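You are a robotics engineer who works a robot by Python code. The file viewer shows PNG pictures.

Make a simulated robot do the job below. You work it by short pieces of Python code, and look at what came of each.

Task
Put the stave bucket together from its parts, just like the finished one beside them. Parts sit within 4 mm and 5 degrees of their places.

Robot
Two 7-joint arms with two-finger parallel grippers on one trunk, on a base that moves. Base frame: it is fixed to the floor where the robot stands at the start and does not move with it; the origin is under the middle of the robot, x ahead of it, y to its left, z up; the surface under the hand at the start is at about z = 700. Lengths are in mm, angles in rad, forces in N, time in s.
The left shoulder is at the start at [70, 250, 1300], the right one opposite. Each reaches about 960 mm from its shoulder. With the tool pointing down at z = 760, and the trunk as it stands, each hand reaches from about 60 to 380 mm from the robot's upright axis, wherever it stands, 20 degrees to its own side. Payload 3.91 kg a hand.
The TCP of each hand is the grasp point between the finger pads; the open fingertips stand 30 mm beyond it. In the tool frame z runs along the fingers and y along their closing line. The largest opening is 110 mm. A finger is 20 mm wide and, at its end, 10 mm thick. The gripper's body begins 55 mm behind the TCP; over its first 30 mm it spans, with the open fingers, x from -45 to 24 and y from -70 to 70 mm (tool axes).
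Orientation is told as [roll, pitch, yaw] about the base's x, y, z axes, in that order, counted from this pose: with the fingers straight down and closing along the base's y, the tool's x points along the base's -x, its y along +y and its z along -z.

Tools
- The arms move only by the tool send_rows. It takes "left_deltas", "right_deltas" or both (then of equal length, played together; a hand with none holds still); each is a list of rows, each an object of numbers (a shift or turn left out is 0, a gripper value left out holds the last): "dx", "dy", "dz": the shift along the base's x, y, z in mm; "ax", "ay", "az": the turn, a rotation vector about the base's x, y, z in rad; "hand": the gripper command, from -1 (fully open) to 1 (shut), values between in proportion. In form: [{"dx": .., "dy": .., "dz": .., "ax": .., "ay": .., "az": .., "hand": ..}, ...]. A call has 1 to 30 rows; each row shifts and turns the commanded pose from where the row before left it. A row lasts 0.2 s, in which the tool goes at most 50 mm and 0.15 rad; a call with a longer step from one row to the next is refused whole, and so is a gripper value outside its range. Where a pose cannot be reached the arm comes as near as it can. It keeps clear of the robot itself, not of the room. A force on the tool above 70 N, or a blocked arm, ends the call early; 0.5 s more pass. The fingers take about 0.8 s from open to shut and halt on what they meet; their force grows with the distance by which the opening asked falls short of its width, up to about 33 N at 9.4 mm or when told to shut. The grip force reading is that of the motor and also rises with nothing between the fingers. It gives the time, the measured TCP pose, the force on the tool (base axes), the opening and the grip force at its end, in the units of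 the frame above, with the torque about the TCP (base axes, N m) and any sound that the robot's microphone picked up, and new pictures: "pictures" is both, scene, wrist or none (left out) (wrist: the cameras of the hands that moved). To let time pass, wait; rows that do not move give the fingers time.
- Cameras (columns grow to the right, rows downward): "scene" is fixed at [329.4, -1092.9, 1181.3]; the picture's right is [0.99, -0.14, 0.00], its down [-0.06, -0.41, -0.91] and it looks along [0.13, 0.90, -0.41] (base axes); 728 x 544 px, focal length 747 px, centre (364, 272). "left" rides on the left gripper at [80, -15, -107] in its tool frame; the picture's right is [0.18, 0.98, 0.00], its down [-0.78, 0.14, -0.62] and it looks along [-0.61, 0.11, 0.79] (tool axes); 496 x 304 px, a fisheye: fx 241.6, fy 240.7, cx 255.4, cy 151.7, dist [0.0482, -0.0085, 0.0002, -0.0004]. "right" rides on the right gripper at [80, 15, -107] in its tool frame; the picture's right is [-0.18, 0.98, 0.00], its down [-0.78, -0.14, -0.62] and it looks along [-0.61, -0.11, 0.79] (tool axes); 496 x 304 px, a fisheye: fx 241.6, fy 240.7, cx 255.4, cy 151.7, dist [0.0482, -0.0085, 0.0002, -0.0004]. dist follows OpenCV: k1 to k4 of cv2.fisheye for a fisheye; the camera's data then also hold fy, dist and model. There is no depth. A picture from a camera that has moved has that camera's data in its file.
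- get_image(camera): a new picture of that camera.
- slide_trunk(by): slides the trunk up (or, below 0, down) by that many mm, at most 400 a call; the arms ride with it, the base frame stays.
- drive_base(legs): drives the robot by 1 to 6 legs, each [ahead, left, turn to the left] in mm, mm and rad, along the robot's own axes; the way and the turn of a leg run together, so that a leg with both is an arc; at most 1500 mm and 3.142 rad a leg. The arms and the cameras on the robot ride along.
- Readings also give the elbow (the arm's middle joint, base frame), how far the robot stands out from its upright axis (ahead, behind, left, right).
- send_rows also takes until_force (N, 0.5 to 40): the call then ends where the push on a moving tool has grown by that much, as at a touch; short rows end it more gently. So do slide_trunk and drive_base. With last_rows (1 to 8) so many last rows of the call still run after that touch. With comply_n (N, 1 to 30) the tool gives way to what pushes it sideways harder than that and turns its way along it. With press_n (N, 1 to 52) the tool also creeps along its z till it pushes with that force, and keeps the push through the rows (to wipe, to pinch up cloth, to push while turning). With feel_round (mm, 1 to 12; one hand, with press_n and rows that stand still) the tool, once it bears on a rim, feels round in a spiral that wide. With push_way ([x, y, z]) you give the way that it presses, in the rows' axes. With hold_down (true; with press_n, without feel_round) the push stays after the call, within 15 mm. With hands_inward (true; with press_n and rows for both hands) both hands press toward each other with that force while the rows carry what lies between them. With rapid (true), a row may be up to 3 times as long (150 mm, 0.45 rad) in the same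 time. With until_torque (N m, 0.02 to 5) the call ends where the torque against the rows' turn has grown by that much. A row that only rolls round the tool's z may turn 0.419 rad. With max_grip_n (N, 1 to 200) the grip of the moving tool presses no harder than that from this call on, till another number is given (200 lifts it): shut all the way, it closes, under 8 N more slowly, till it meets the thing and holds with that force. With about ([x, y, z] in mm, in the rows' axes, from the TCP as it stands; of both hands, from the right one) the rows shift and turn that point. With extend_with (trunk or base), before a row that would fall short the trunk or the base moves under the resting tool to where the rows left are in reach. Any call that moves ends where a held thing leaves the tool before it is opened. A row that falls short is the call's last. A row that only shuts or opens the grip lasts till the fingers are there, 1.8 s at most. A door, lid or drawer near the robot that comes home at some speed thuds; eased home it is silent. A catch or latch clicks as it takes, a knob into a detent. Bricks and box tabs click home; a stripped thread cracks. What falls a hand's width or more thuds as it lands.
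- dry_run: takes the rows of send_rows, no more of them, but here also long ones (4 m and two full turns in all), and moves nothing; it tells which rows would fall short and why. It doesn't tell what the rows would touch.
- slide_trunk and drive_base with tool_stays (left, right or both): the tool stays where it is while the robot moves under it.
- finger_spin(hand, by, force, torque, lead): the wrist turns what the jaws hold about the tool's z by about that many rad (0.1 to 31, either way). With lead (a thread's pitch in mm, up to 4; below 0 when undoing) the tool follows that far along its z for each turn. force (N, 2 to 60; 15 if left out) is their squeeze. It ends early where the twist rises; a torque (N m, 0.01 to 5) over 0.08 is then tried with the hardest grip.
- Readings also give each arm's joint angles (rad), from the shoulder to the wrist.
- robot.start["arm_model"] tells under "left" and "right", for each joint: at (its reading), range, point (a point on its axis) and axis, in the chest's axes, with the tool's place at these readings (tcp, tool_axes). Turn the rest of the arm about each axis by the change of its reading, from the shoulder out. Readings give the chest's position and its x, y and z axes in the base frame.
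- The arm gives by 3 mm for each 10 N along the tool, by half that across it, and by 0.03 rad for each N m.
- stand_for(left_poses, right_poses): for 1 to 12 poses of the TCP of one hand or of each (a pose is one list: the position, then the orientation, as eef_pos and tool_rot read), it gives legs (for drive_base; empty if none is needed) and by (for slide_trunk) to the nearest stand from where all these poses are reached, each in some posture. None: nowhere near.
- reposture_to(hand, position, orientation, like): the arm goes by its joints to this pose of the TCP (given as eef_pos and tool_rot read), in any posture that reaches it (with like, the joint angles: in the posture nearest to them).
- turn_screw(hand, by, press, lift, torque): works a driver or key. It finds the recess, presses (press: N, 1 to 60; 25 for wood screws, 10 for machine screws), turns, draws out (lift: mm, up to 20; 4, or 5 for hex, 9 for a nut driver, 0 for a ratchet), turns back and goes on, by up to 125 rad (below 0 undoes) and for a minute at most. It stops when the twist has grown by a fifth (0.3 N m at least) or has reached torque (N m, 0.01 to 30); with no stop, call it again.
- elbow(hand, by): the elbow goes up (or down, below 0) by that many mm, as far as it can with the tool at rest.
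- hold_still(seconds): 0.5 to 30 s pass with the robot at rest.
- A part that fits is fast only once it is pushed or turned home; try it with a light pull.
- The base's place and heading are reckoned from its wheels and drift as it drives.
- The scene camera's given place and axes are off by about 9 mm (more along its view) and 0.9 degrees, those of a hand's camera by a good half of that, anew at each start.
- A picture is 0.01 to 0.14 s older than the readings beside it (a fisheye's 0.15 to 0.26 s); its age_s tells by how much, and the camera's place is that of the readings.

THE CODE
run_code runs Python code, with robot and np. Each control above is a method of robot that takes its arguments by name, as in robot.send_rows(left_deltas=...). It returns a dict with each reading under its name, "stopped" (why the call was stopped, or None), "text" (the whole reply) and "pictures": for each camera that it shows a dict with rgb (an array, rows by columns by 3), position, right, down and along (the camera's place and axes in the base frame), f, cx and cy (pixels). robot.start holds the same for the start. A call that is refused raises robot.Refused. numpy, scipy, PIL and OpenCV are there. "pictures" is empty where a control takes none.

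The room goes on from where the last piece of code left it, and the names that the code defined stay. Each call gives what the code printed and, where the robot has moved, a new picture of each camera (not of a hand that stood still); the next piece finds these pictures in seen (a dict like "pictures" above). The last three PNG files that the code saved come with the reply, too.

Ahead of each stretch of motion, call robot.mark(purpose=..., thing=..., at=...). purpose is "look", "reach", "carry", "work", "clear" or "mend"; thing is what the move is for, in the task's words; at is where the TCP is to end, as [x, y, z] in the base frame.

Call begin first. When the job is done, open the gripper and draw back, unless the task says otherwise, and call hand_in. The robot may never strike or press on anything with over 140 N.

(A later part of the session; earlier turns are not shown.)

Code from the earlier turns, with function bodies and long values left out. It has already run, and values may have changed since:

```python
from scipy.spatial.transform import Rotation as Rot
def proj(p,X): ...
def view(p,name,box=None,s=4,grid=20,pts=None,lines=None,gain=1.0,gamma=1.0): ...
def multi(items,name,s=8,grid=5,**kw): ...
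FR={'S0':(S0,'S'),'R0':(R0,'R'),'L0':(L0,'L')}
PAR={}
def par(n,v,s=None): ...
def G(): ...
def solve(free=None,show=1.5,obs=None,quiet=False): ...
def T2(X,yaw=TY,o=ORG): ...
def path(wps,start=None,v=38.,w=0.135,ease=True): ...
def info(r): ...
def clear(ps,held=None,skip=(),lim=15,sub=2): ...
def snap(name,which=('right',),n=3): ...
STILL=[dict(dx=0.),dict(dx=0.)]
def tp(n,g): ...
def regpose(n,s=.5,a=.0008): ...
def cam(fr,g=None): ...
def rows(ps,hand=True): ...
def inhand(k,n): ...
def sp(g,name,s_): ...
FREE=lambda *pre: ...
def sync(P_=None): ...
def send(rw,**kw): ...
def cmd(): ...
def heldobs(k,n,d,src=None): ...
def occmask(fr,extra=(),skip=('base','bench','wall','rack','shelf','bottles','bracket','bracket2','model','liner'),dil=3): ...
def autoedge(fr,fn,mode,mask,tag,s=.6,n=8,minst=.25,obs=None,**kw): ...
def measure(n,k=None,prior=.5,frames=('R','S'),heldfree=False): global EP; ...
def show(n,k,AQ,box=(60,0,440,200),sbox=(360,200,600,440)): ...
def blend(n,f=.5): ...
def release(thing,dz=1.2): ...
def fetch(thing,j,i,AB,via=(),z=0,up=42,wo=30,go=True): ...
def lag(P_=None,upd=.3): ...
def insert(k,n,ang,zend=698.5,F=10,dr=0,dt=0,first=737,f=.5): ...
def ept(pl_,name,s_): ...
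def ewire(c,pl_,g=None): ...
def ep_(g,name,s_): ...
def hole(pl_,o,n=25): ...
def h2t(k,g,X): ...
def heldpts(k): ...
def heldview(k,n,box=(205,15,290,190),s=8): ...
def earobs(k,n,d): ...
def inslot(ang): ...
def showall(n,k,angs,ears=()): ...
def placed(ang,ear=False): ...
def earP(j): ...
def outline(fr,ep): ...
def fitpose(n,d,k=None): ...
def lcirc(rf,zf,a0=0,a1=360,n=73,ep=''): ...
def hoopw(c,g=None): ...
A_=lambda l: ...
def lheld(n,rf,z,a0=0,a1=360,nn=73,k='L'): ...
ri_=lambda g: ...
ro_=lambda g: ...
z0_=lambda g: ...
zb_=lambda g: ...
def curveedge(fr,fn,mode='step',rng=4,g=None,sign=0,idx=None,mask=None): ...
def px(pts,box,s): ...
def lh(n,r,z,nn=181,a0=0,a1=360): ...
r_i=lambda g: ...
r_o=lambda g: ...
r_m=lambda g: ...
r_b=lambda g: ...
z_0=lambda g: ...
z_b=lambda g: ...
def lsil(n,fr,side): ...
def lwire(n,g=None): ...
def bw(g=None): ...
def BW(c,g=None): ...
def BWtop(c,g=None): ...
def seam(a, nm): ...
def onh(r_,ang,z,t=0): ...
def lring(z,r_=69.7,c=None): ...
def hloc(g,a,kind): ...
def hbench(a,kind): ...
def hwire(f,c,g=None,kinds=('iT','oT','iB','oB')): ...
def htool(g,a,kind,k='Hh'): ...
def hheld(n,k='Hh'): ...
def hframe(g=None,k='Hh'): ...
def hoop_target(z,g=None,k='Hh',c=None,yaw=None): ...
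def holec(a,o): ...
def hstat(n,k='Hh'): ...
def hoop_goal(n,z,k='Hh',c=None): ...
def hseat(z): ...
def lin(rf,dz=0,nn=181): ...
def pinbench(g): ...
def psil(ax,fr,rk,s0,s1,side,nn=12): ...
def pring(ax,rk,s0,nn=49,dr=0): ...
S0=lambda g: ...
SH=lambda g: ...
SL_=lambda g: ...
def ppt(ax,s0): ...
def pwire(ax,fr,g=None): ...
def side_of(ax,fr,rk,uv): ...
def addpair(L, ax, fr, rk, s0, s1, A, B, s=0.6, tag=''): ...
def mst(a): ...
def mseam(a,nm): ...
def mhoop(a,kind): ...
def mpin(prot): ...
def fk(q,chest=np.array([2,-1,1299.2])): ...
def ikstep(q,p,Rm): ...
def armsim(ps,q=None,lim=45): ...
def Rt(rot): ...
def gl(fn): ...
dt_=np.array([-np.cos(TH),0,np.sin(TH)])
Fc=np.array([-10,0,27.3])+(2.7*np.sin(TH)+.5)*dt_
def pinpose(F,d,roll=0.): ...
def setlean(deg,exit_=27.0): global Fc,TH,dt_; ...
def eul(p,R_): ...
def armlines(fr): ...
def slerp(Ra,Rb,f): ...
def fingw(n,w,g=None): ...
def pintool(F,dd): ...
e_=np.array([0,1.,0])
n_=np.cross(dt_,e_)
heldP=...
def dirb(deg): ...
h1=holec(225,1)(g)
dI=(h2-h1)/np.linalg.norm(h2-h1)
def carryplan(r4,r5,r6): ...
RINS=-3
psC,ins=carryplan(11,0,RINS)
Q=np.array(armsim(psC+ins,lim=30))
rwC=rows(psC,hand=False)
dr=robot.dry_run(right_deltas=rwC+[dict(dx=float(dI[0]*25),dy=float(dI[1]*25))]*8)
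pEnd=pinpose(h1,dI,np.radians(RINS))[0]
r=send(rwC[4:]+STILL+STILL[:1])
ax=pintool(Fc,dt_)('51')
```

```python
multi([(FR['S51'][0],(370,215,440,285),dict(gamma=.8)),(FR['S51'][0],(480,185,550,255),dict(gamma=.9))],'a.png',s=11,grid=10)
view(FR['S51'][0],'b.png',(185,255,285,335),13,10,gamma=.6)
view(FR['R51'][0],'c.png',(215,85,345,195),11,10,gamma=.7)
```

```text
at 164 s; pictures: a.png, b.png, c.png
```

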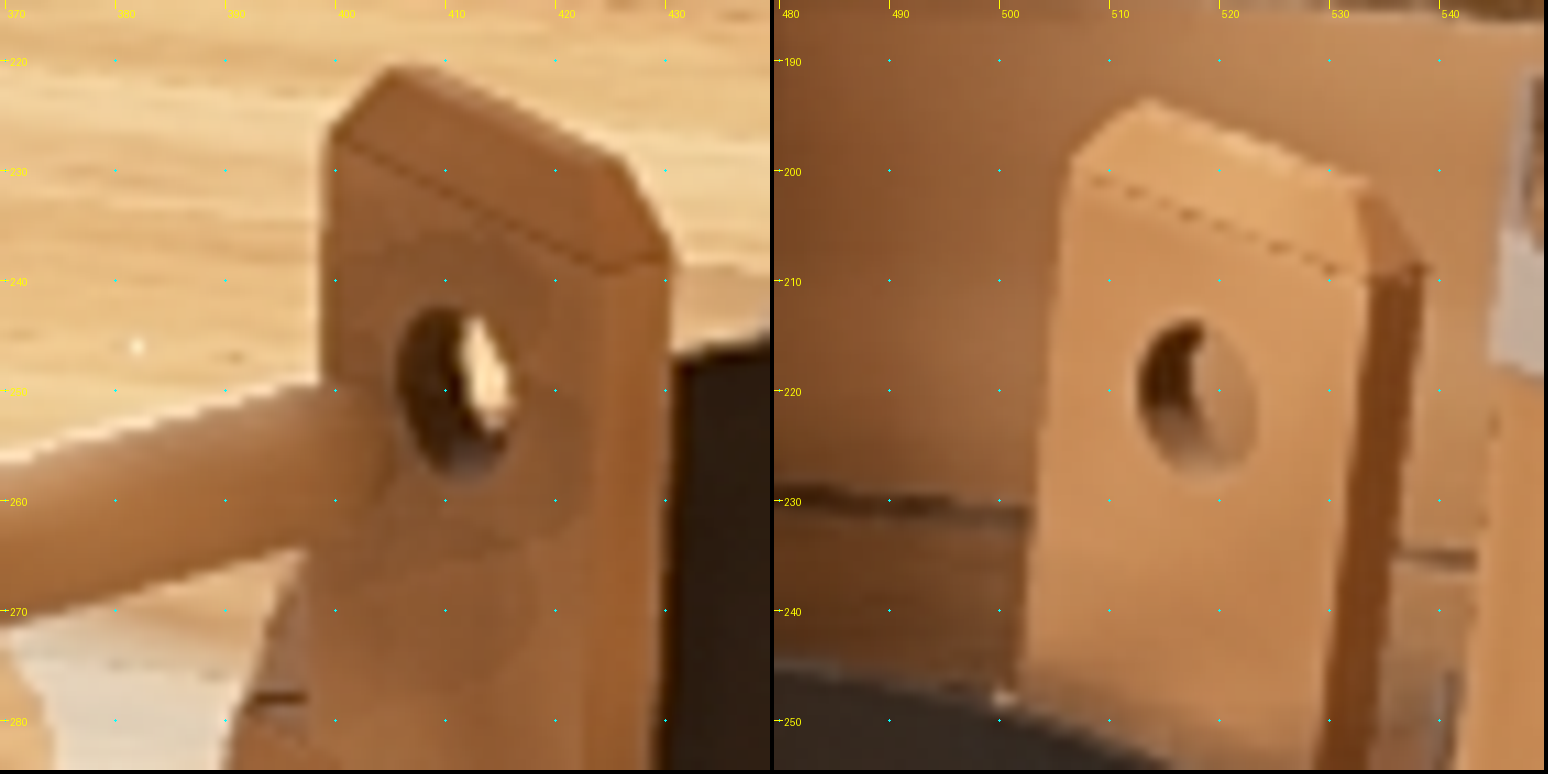

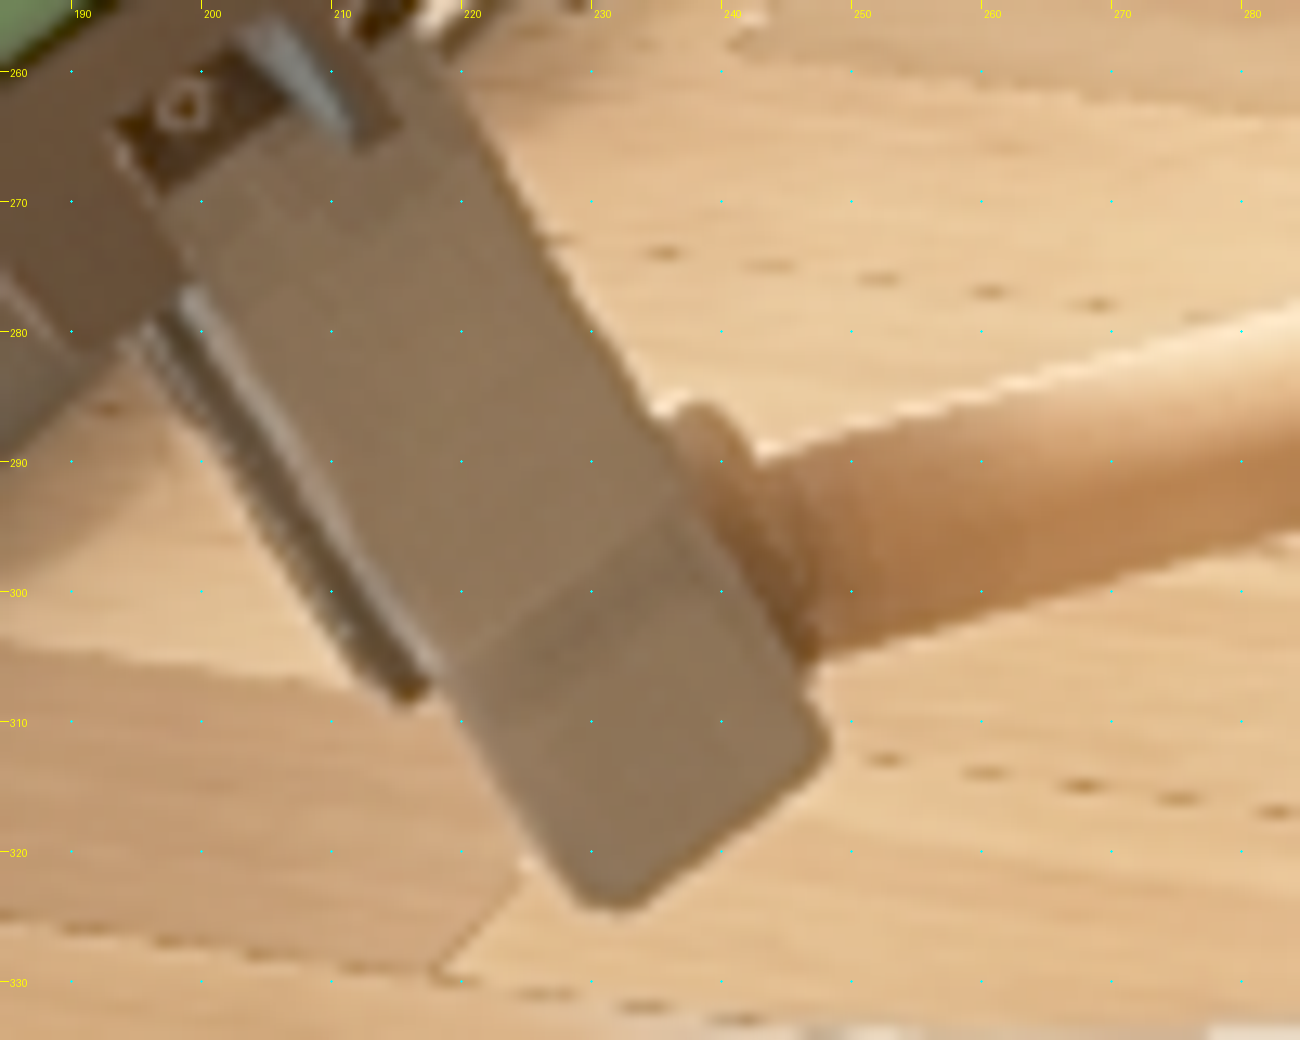

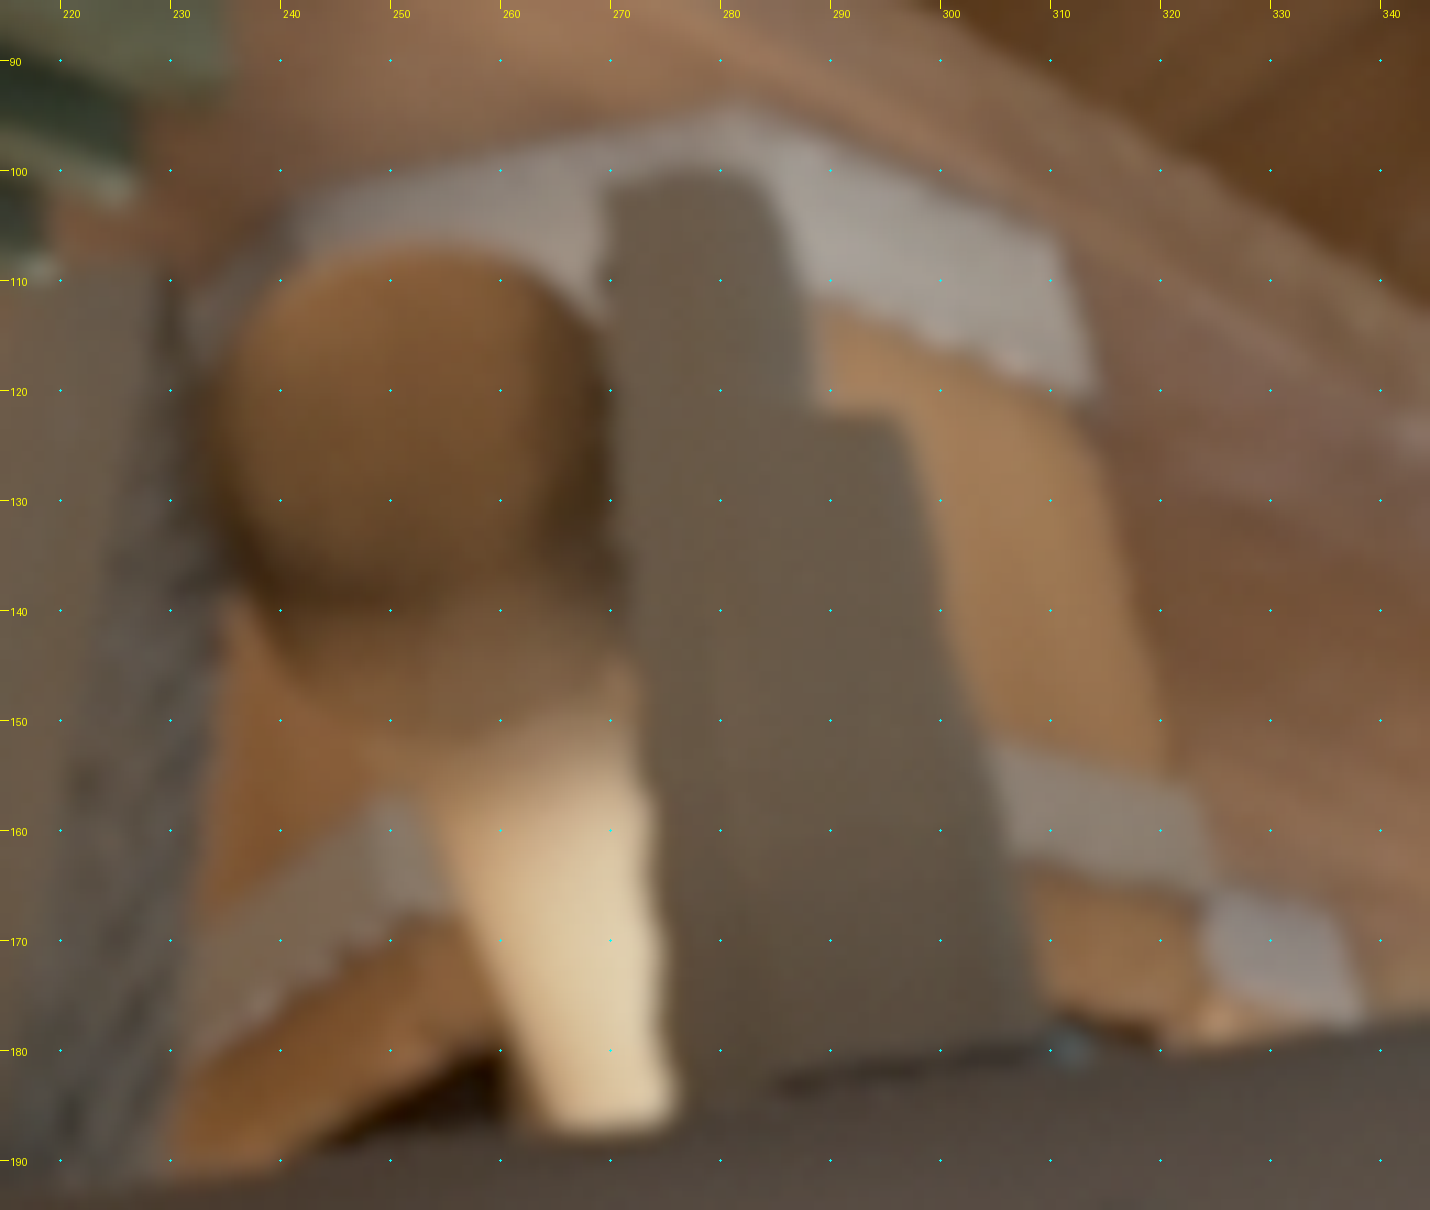

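```python
g=G()
EW=lambda c:sum([ewire(c,inslot(a)) for a in (45,225)],[])
multi([(FR['L51'][0],(0,80,50,135),dict(gamma=.8)),(FR['L51'][0],(0,80,50,135),dict(gamma=.8,lines=EW(cam('L51')))),(FR['L51'][0],(40,175,90,230),dict(gamma=1.3)),(FR['L51'][0],(40,175,90,230),dict(gamma=1.3,lines=EW(cam('L51'))))],'a.png',s=12,grid=10)
multi([(FR['R46'][0],(0,40,90,180),dict(gamma=.7)),(FR['R46'][0],(0,40,90,180),dict(gamma=.7,lines=EW(cam('R45'))))],'b.png',s=8,grid=10)
```

```text
at 164 s; pictures: a.png, b.png
```

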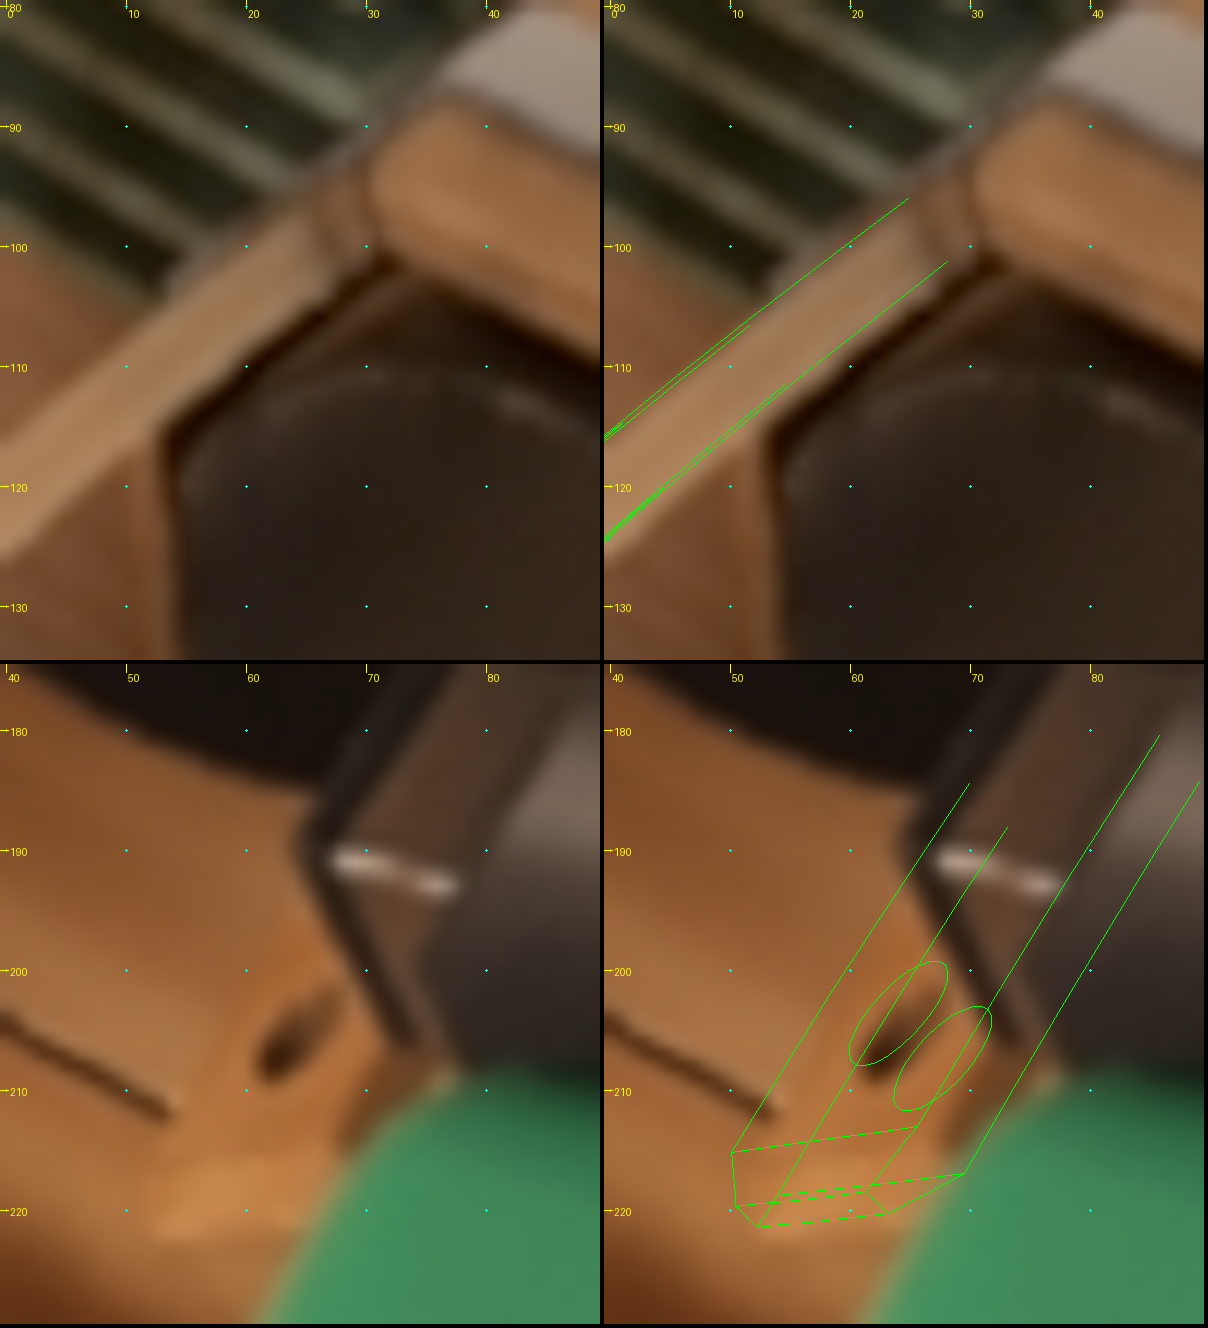

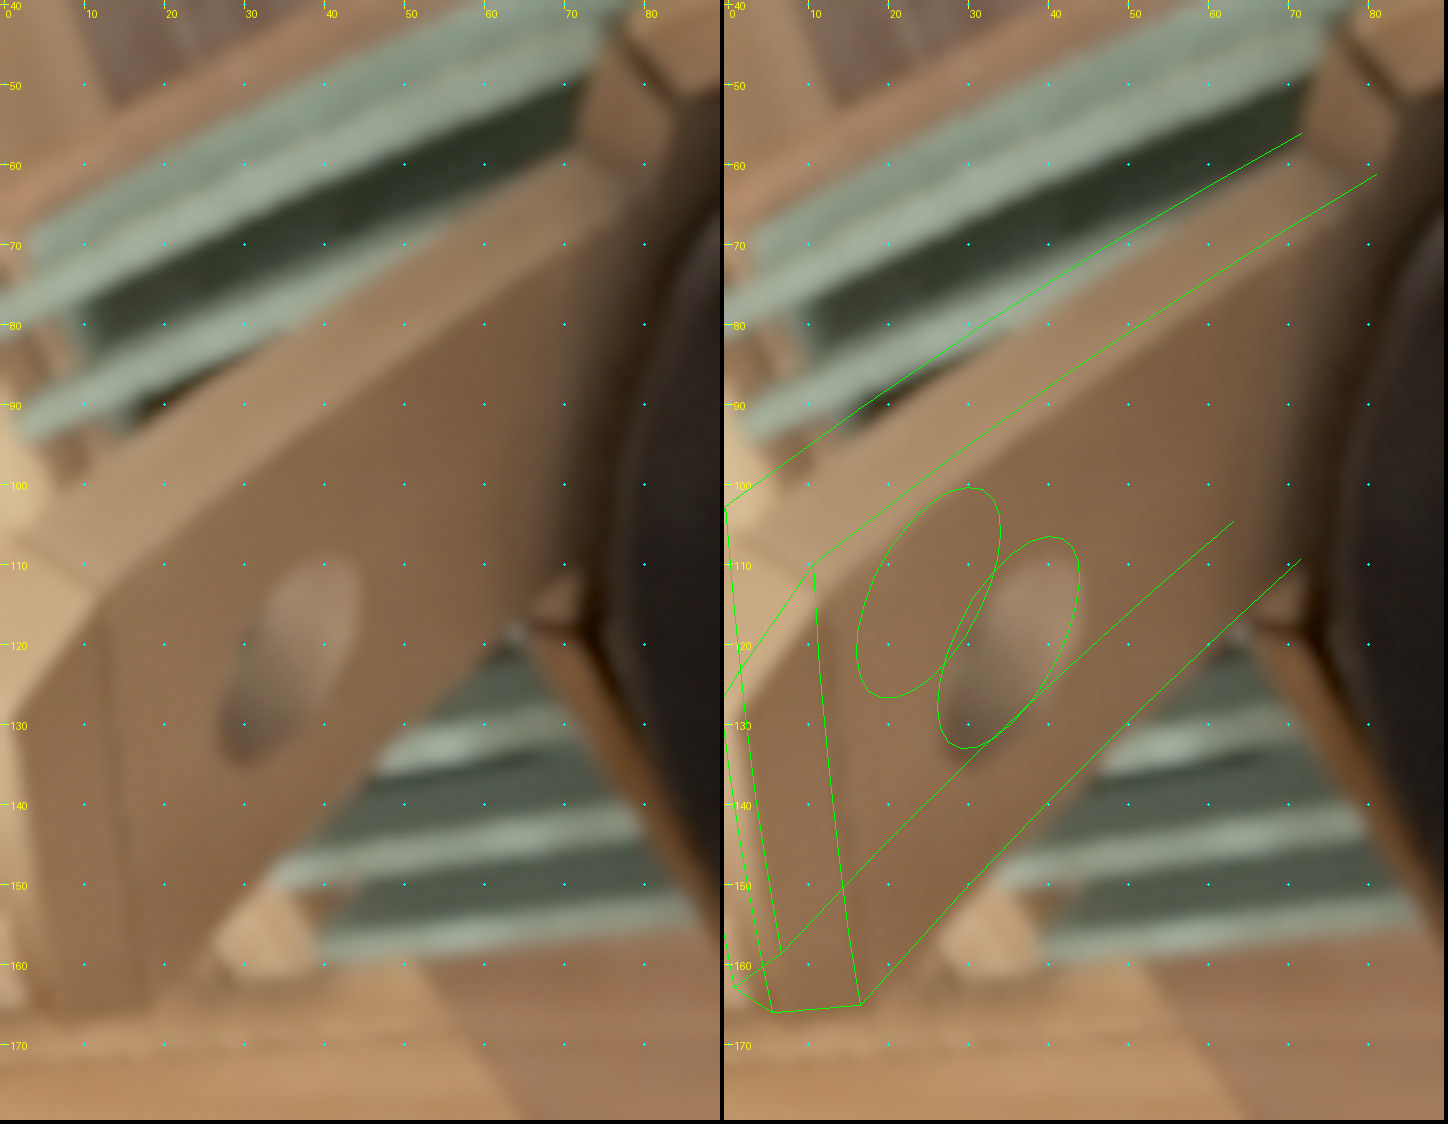

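```python
for k,s_ in (('Pa',3),('Pn',1.5),('Py',.3),('Ppit',.02),('Pyaw',.008)): par(k,0,s_)
par('psr2',7.7,None)
def pinh(n,k='P'):
    def ax(g):
        P_,Rm=tp(n,g);dd=dt_+g[k+'pit']*n_+g[k+'yaw']*e_;dd/=np.linalg.norm(dd);F=Fc+g[k+'a']*dt_+g[k+'n']*n_+g[k+'y']*e_
        return P_+Rm@(F-g['phl']*dd),Rm@dd
    return ax
print('n_ in world',tp('51',g)[1]@n_,'e_',tp('51',g)[1]@e_)
ax=pinh('51');IO=[]
addpair(IO,ax,'S51','psr2',SH,SL_,[(243.7,289.9),(253.7,287.2),(369.5,256.7),(384,252.7),(398.4,249.2)],[(248.3,305.3),(269.1,299.3),(283.7,295.5),(369.5,271.8),(384,267.8),(396.8,264.5)],.35,'sh')
IO.append(('S51',pring(ax,'phr',SH),np.array([(239,285.5),(242,289),(246,295),(247,301)]),.6,'hf'))
IO.append(('S51',pring(ax,'psr2',SL_,dr=-1),np.array([(405.3,256.5)]),1.,'tip'))
sR=side_of(ax,'R51','psr',np.array([(258,170)]))
IO.append(('R51',psil(ax,'R51','psr',SH,SL_,sR,20),np.array([(252.6,158),(257,168),(260.3,177),(263.8,186)]),.6,'shR'))
IO.append(('R51',pring(ax,'phr',S0,dr=-2),np.array([(253,106.4),(243,109),(263,108.7)]),.8,'rear'))
IO.append(('R51',pring(ax,'phr',SH),np.array([(242,147),(248,150.7),(256,152.3)]),.8,'front'))
# finger corners in the scene picture
def tpt(n,X): return lambda g:tp(n,g)[0]+tp(n,g)[1]@np.array(X,float)
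# hoop corners in the hand picture
for a_,k,uv in [(247.5,'oB',(248.8,157)),(247.5,'oT',(251,167.8)),(157.5,'oB',(322.8,156.3)),(157.5,'oT',(325.3,166))]: IO.append(('R51',hseat(808)(a_,k),np.array(uv),.9,f'h{a_}{k}'))
for a_ in (45,225): par(f'e{a_}_tl',0,.005)
def earf(a_):
    f=inslot(a_)
    return lambda g,X:f(g,[X[0],X[1]+g[f'e{a_}_tl']*(X[2]+100),X[2]])
def holeC(a_,o): return lambda g:earf(a_)(g,[g['eu'] if o else g['ei'],0,g['hz']])
def near_side(fr,f,nm,uv):
    g=G();return min((1,-1),key=lambda s_:np.linalg.norm(proj(cam(fr),f(g,ep_(g,nm,s_)))[0]-uv))
EO=[('S51',holeC(225,1),np.array((411,250.3)),.3,'hole225'),('S51',holeC(45,0),np.array((518.05,221)),.3,'hole45'),('L51',holeC(45,0),np.array((64.4,205.2)),.6,'hole45'),('R45',holeC(225,0),np.array((35.7,122.3)),1.,'hole225')]
for a_,nm,uv in [(225,'ko',(399.5,226.5)),(225,'ko',(424,239.2)),(225,'ki',(430.9,237.7)),(45,'ki',(506.6,199.5)),(45,'ki',(533.9,210.4)),(45,'ko',(538.7,208.8))]:
    EO.append(('S51',ept(earf(a_),nm,near_side('S51',earf(a_),nm,np.array(uv))),np.array(uv),.6,f'{a_}{nm}'))
sL=near_side('L51',earf(225),'ro',np.array((25,96)))
def eedge(a_,n0,n1,s_): return lambda g:np.linspace(earf(a_)(g,ep_(g,n0,s_)),earf(a_)(g,ep_(g,n1,s_)),12)
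EO.append(('L51',eedge(225,'ro','ko',sL),np.array([(0,116.2),(10,107.7),(20,100.2)]),.6,'Lo'));EO.append(('L51',eedge(225,'ri','ki',sL),np.array([(0,125.8),(10,117),(20,109)]),.6,'Li'))
EK=[f's{a_}_{q}' for a_ in(45,225) for q in('t','lean','r','z')]+['e45_tl','e225_tl']
for i in range(6): PAR[f'T51_{i}'][2]=.9 if i<3 else .002
PAR['phl'][1:]=[19,1.5];PAR['pL'][1:]=[203,1.5]
sd=solve(['Pa','Pn','Py','Ppit','Pyaw','psr2','phl','pL']+FREE('T51_')+EK,obs=IO+EO,show=.9);g=G();print({k:(round(g[k],3),round(sd[k],3)) for k in sd})
def pinstat(n,k='P'):
    g=G();H1=holeC(225,1)(g);H2=holeC(45,0)(g);u=(H2-H1)/np.linalg.norm(H2-H1);e=np.cross([0,0,1.],u);e/=np.linalg.norm(e);B=np.stack([u,e,np.cross(u,e)])
    a,dd=pinh(n,k)(g);F=a+g['phl']*dd;T_=a+g['pL']*dd
    print('holes',T2(H1),T2(H2),'span',np.linalg.norm(H2-H1).round(1),'| head front (along,left,up)',B@(F-H1),'tip',B@(T_-H1),'dir',(B@dd).round(4).tolist())
    return H1,H2,u,F,dd
pinstat('51')
view(FR['S51'][0],'b.png',(360,190,560,290),7.5,10,gamma=.8,lines=pwire(ax,'S51')+[proj(cam('S51'),hole(earf(a_),o)(g)) for a_ in(45,225) for o in(0,1)])
```

```text
n_ in world [ 0.02 -0.05  1.  ] e_ [-0.44  0.9   0.05]
  off R45 hole225 [ 0.48 -1.55]
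{'s45_r': (73.048, np.float64(0.396)), 's45_t': (-0.155, np.float64(0.576)), 's45_lean': (0.006, np.float64(0.004)), 's45_z': (843.362, np.float64(0.32)), 's225_r': (72.93, np.float64(0.393)), 's225_t': (0.123, np.float64(0.558)), 's225_lean': (-0.003, np.float64(0.003)), 's225_z': (843.257, np.float64(0.28)), 'phl': (18.902, np.float64(0.711)), 'pL': (202.535, np.float64(1.129)), 'T51_0': (0.149, np.float64(0.73)), 'T51_1': (-0.096, np.float64(0.661)), 'T51_2': (0.066, np.float64(0.5)), 'T51_3': (0.0, np.float64(0.002)), 'T51_4': (-0.0, np.float64(0.002)), 'T51_5': (0.0, np.float64(0.002)), 'Pa': (2.818, np.float64(0.864)), 'Pn': (-0.317, np.float64(0.476)), 'Py': (-0.016, np.float64(0.227)), 'Ppit': (0.002, np.float64(0.003)), 'Pyaw': (-0.008, np.float64(0.004)), 'psr2': (7.404, np.float64(0.107)), 'e45_tl': (-0.002, np.float64(0.004)), 'e225_tl': (0.001, np.float64(0.004))}
holes [-85.86 -36.44 888.5 ] [ 16.52  82.51 888.6 ] span 156.9 | head front (along,left,up) [-197.68   -1.35   -1.14] tip [-14.05  -2.73  -1.37] dir [1.0, -0.0075, -0.0013]
at 164 s; pictures: b.png
```

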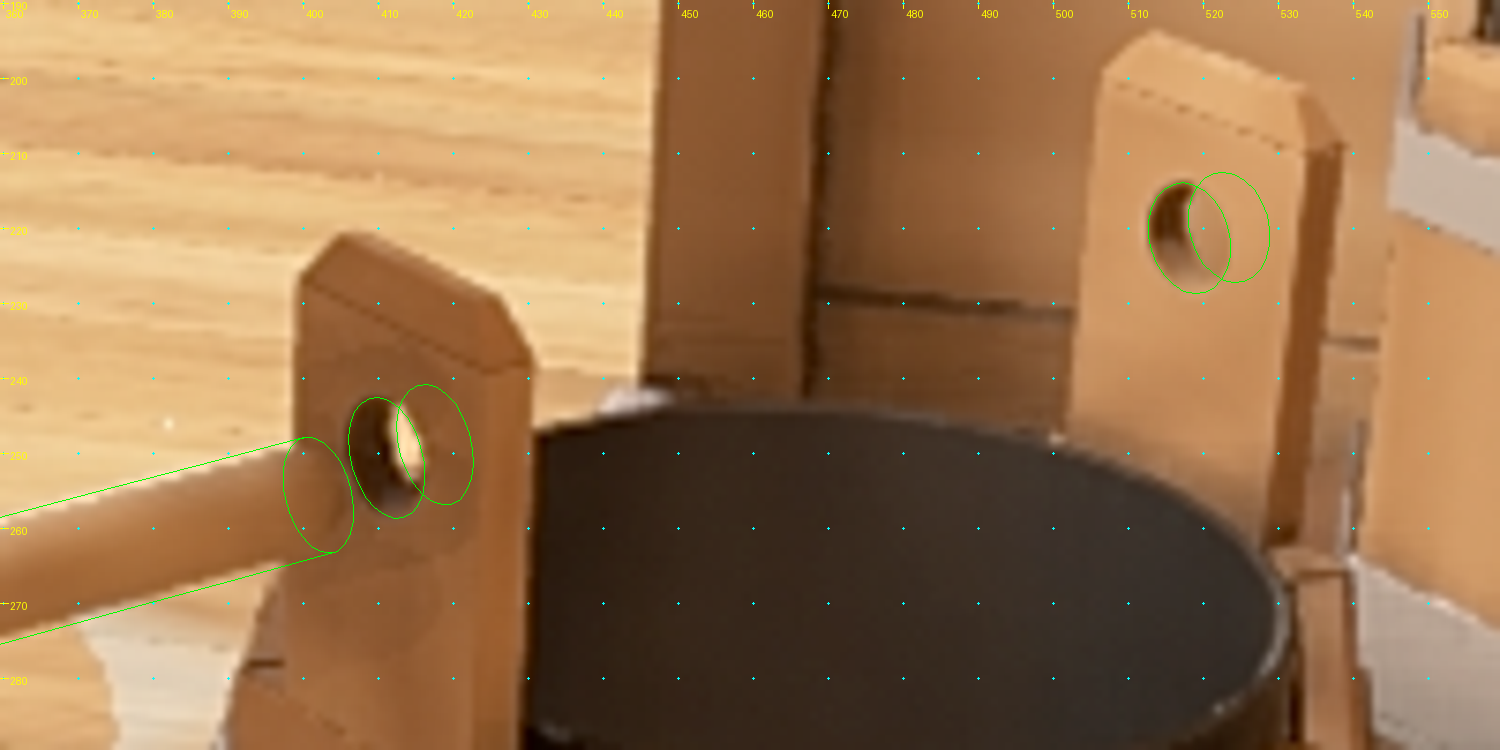

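```python
PAR['Pyaw'][0]=-.004;PAR['Pn'][0]+=.15;g=G()
H1,H2,uI,F,dd=pinstat('51')
def pin_goal(n,along,k='P',frac=1.):
    """commanded pose that puts the pin (as measured in frame n) on the holes' axis with its tip 'along' mm past the near ear's outer face"""
    g=G();a,dd=pinh(n,k)(g);Pm,Rm=tp(n,g);pc,Rc=cmd();T_=a+g['pL']*dd
    dR=Rot.from_rotvec(np.cross(dd,uI)).as_matrix()
    pt=H1+along*uI+dR@(Pm-T_)
    return pt+(pc-Pm),dR@Rc
p0,R0=cmd()
pA,RA=pin_goal('51',-9);pB,RB=pin_goal('51',22)
print(pA-p0,Rot.from_matrix(RA@R0.T).as_rotvec().round(4).tolist())
ps=path([(pA,RA,None,3),(pB,RB,None,4)],start=(p0,R0),ease=False)
r=send(rows(ps,hand=False)+STILL+STILL[:1],until_force=3);info(r)
snap('52',('right','scene','left'));regpose('52');g=G();ax=pinh('52');pinstat('52')
multi([(FR['S52'][0],(360,210,460,290),dict(gamma=.8)),(FR['S52'][0],(360,210,460,290),dict(gamma=.8,lines=pwire(ax,'S52')+[proj(cam('S52'),hole(earf(225),1)(g))]))],'b.png',s=7.8,grid=10)
view(FR['R52'][0],'a.png',(190,70,360,200),7,10,gamma=.7,lines=pwire(ax,'R52'))
```

```text
holes [-85.86 -36.44 888.5 ] [ 16.52  82.51 888.6 ] span 156.9 | head front (along,left,up) [-197.67   -1.36   -0.99] tip [-14.04  -2.08  -1.19] dir [1.0, -0.0039, -0.0011]
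[3.96 3.34 0.97] [0.0005, -0.001, 0.0039]
t 166.7 stop: None | pos [ 317.3 -468.6  909.5] uv [-208.77 -174.91] rot [0.055, -0.434, 0.427] F [-0.6, -0.8, -0.9] M [-0.05, 0.0, -0.09] w 23.9 gf 33.2
   q [-0.6, 2.046, -0.614, 2.206, 2.379, 0.225, -0.859] elbow [179.8, -611.3, 1429.0] chest [2.2, -1.1, 1299.6] {}
holes [-85.86 -36.44 888.5 ] [ 16.52  82.51 888.6 ] span 156.9 | head front (along,left,up) [-159.82    2.51    0.48] tip [23.81  0.85  0.27] dir [1.0, -0.009, -0.0011]
at 167 s; pictures: scene, right, b.png, a.png
```

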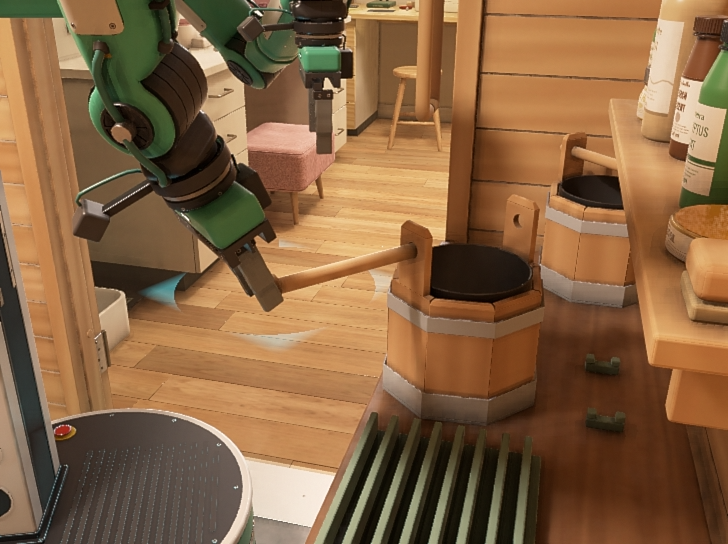

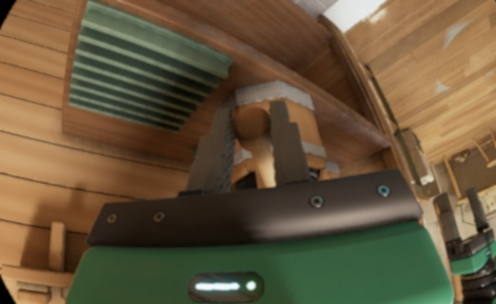

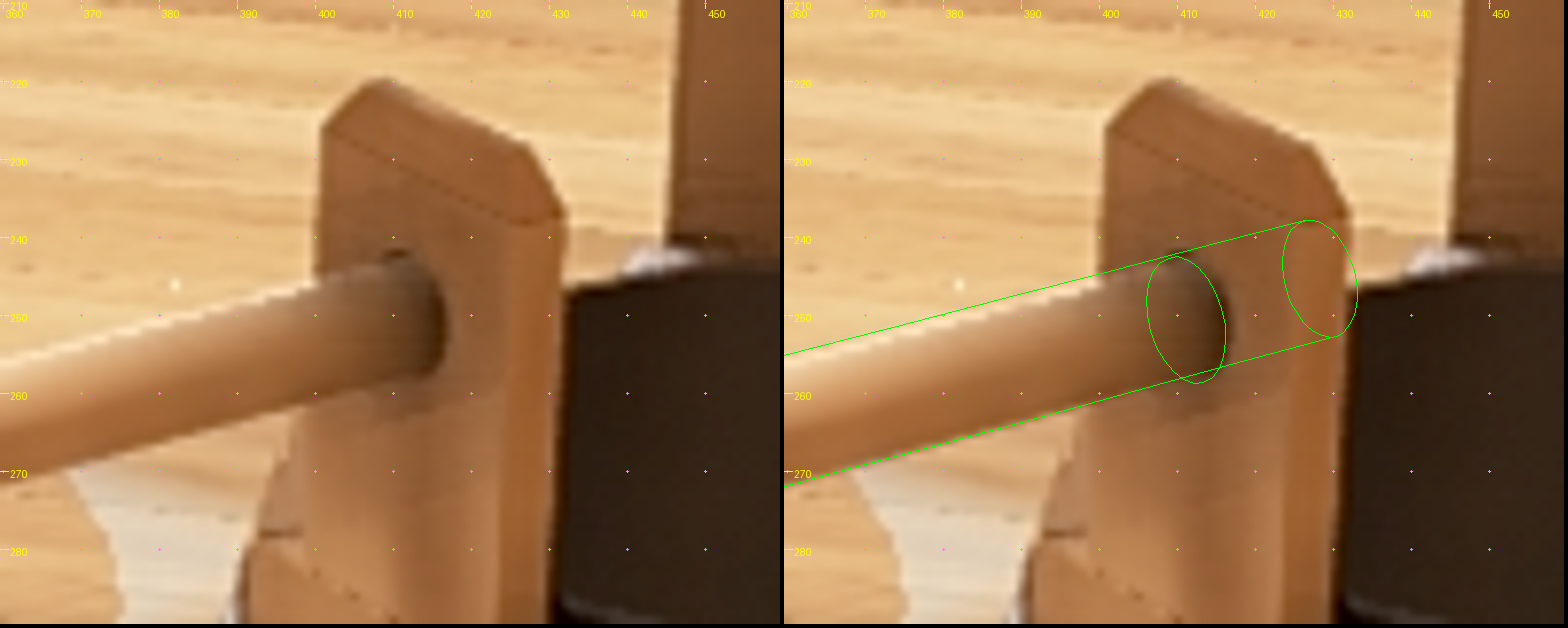

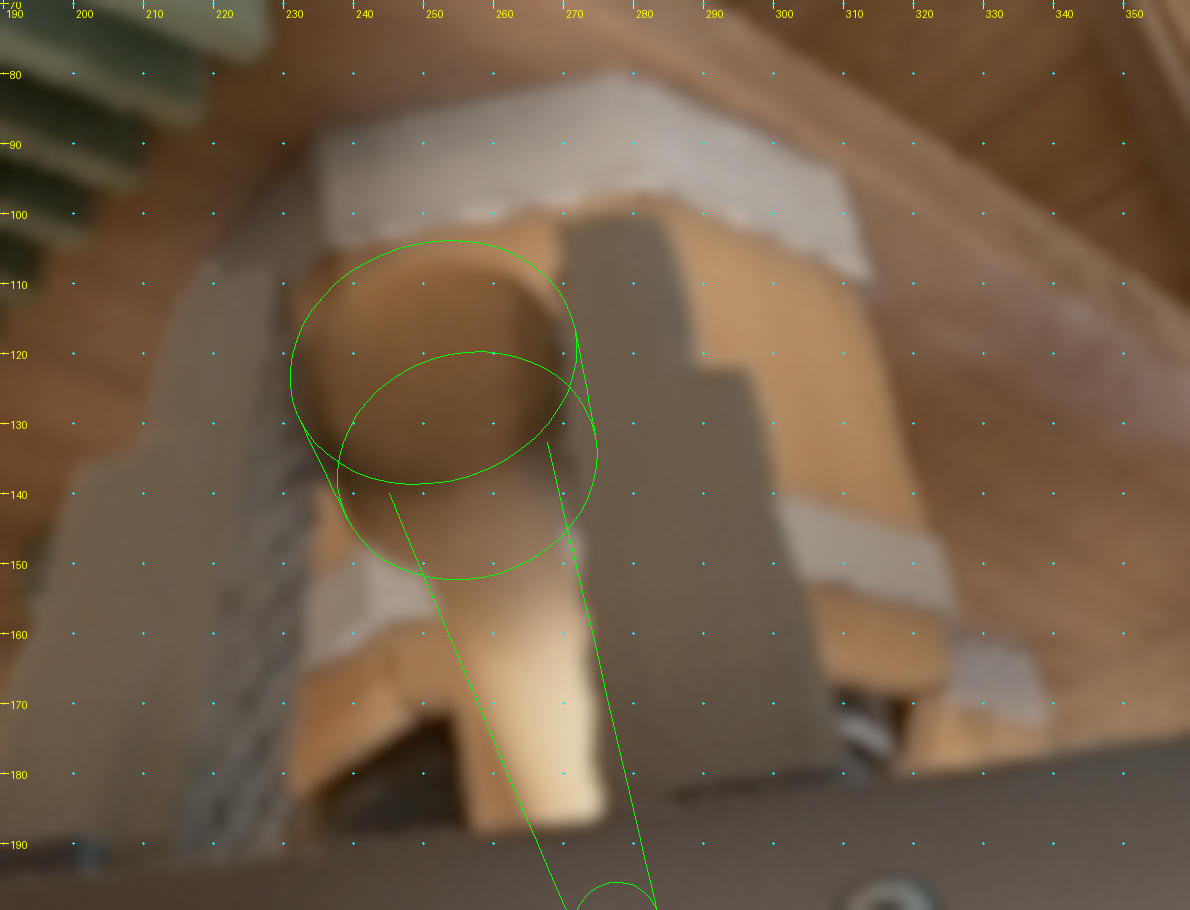

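```python
view(FR['R52'][0],'a.png',(215,65,345,195),10,10,gamma=.7)
view(FR['R51'][0],'c.png',(215,65,345,195),10,10,gamma=.7)
view(FR['S52'][0],'b.png',(240,230,420,320),8.5,10,gamma=.8)
```

```text
at 167 s; pictures: a.png, c.png, b.png
```

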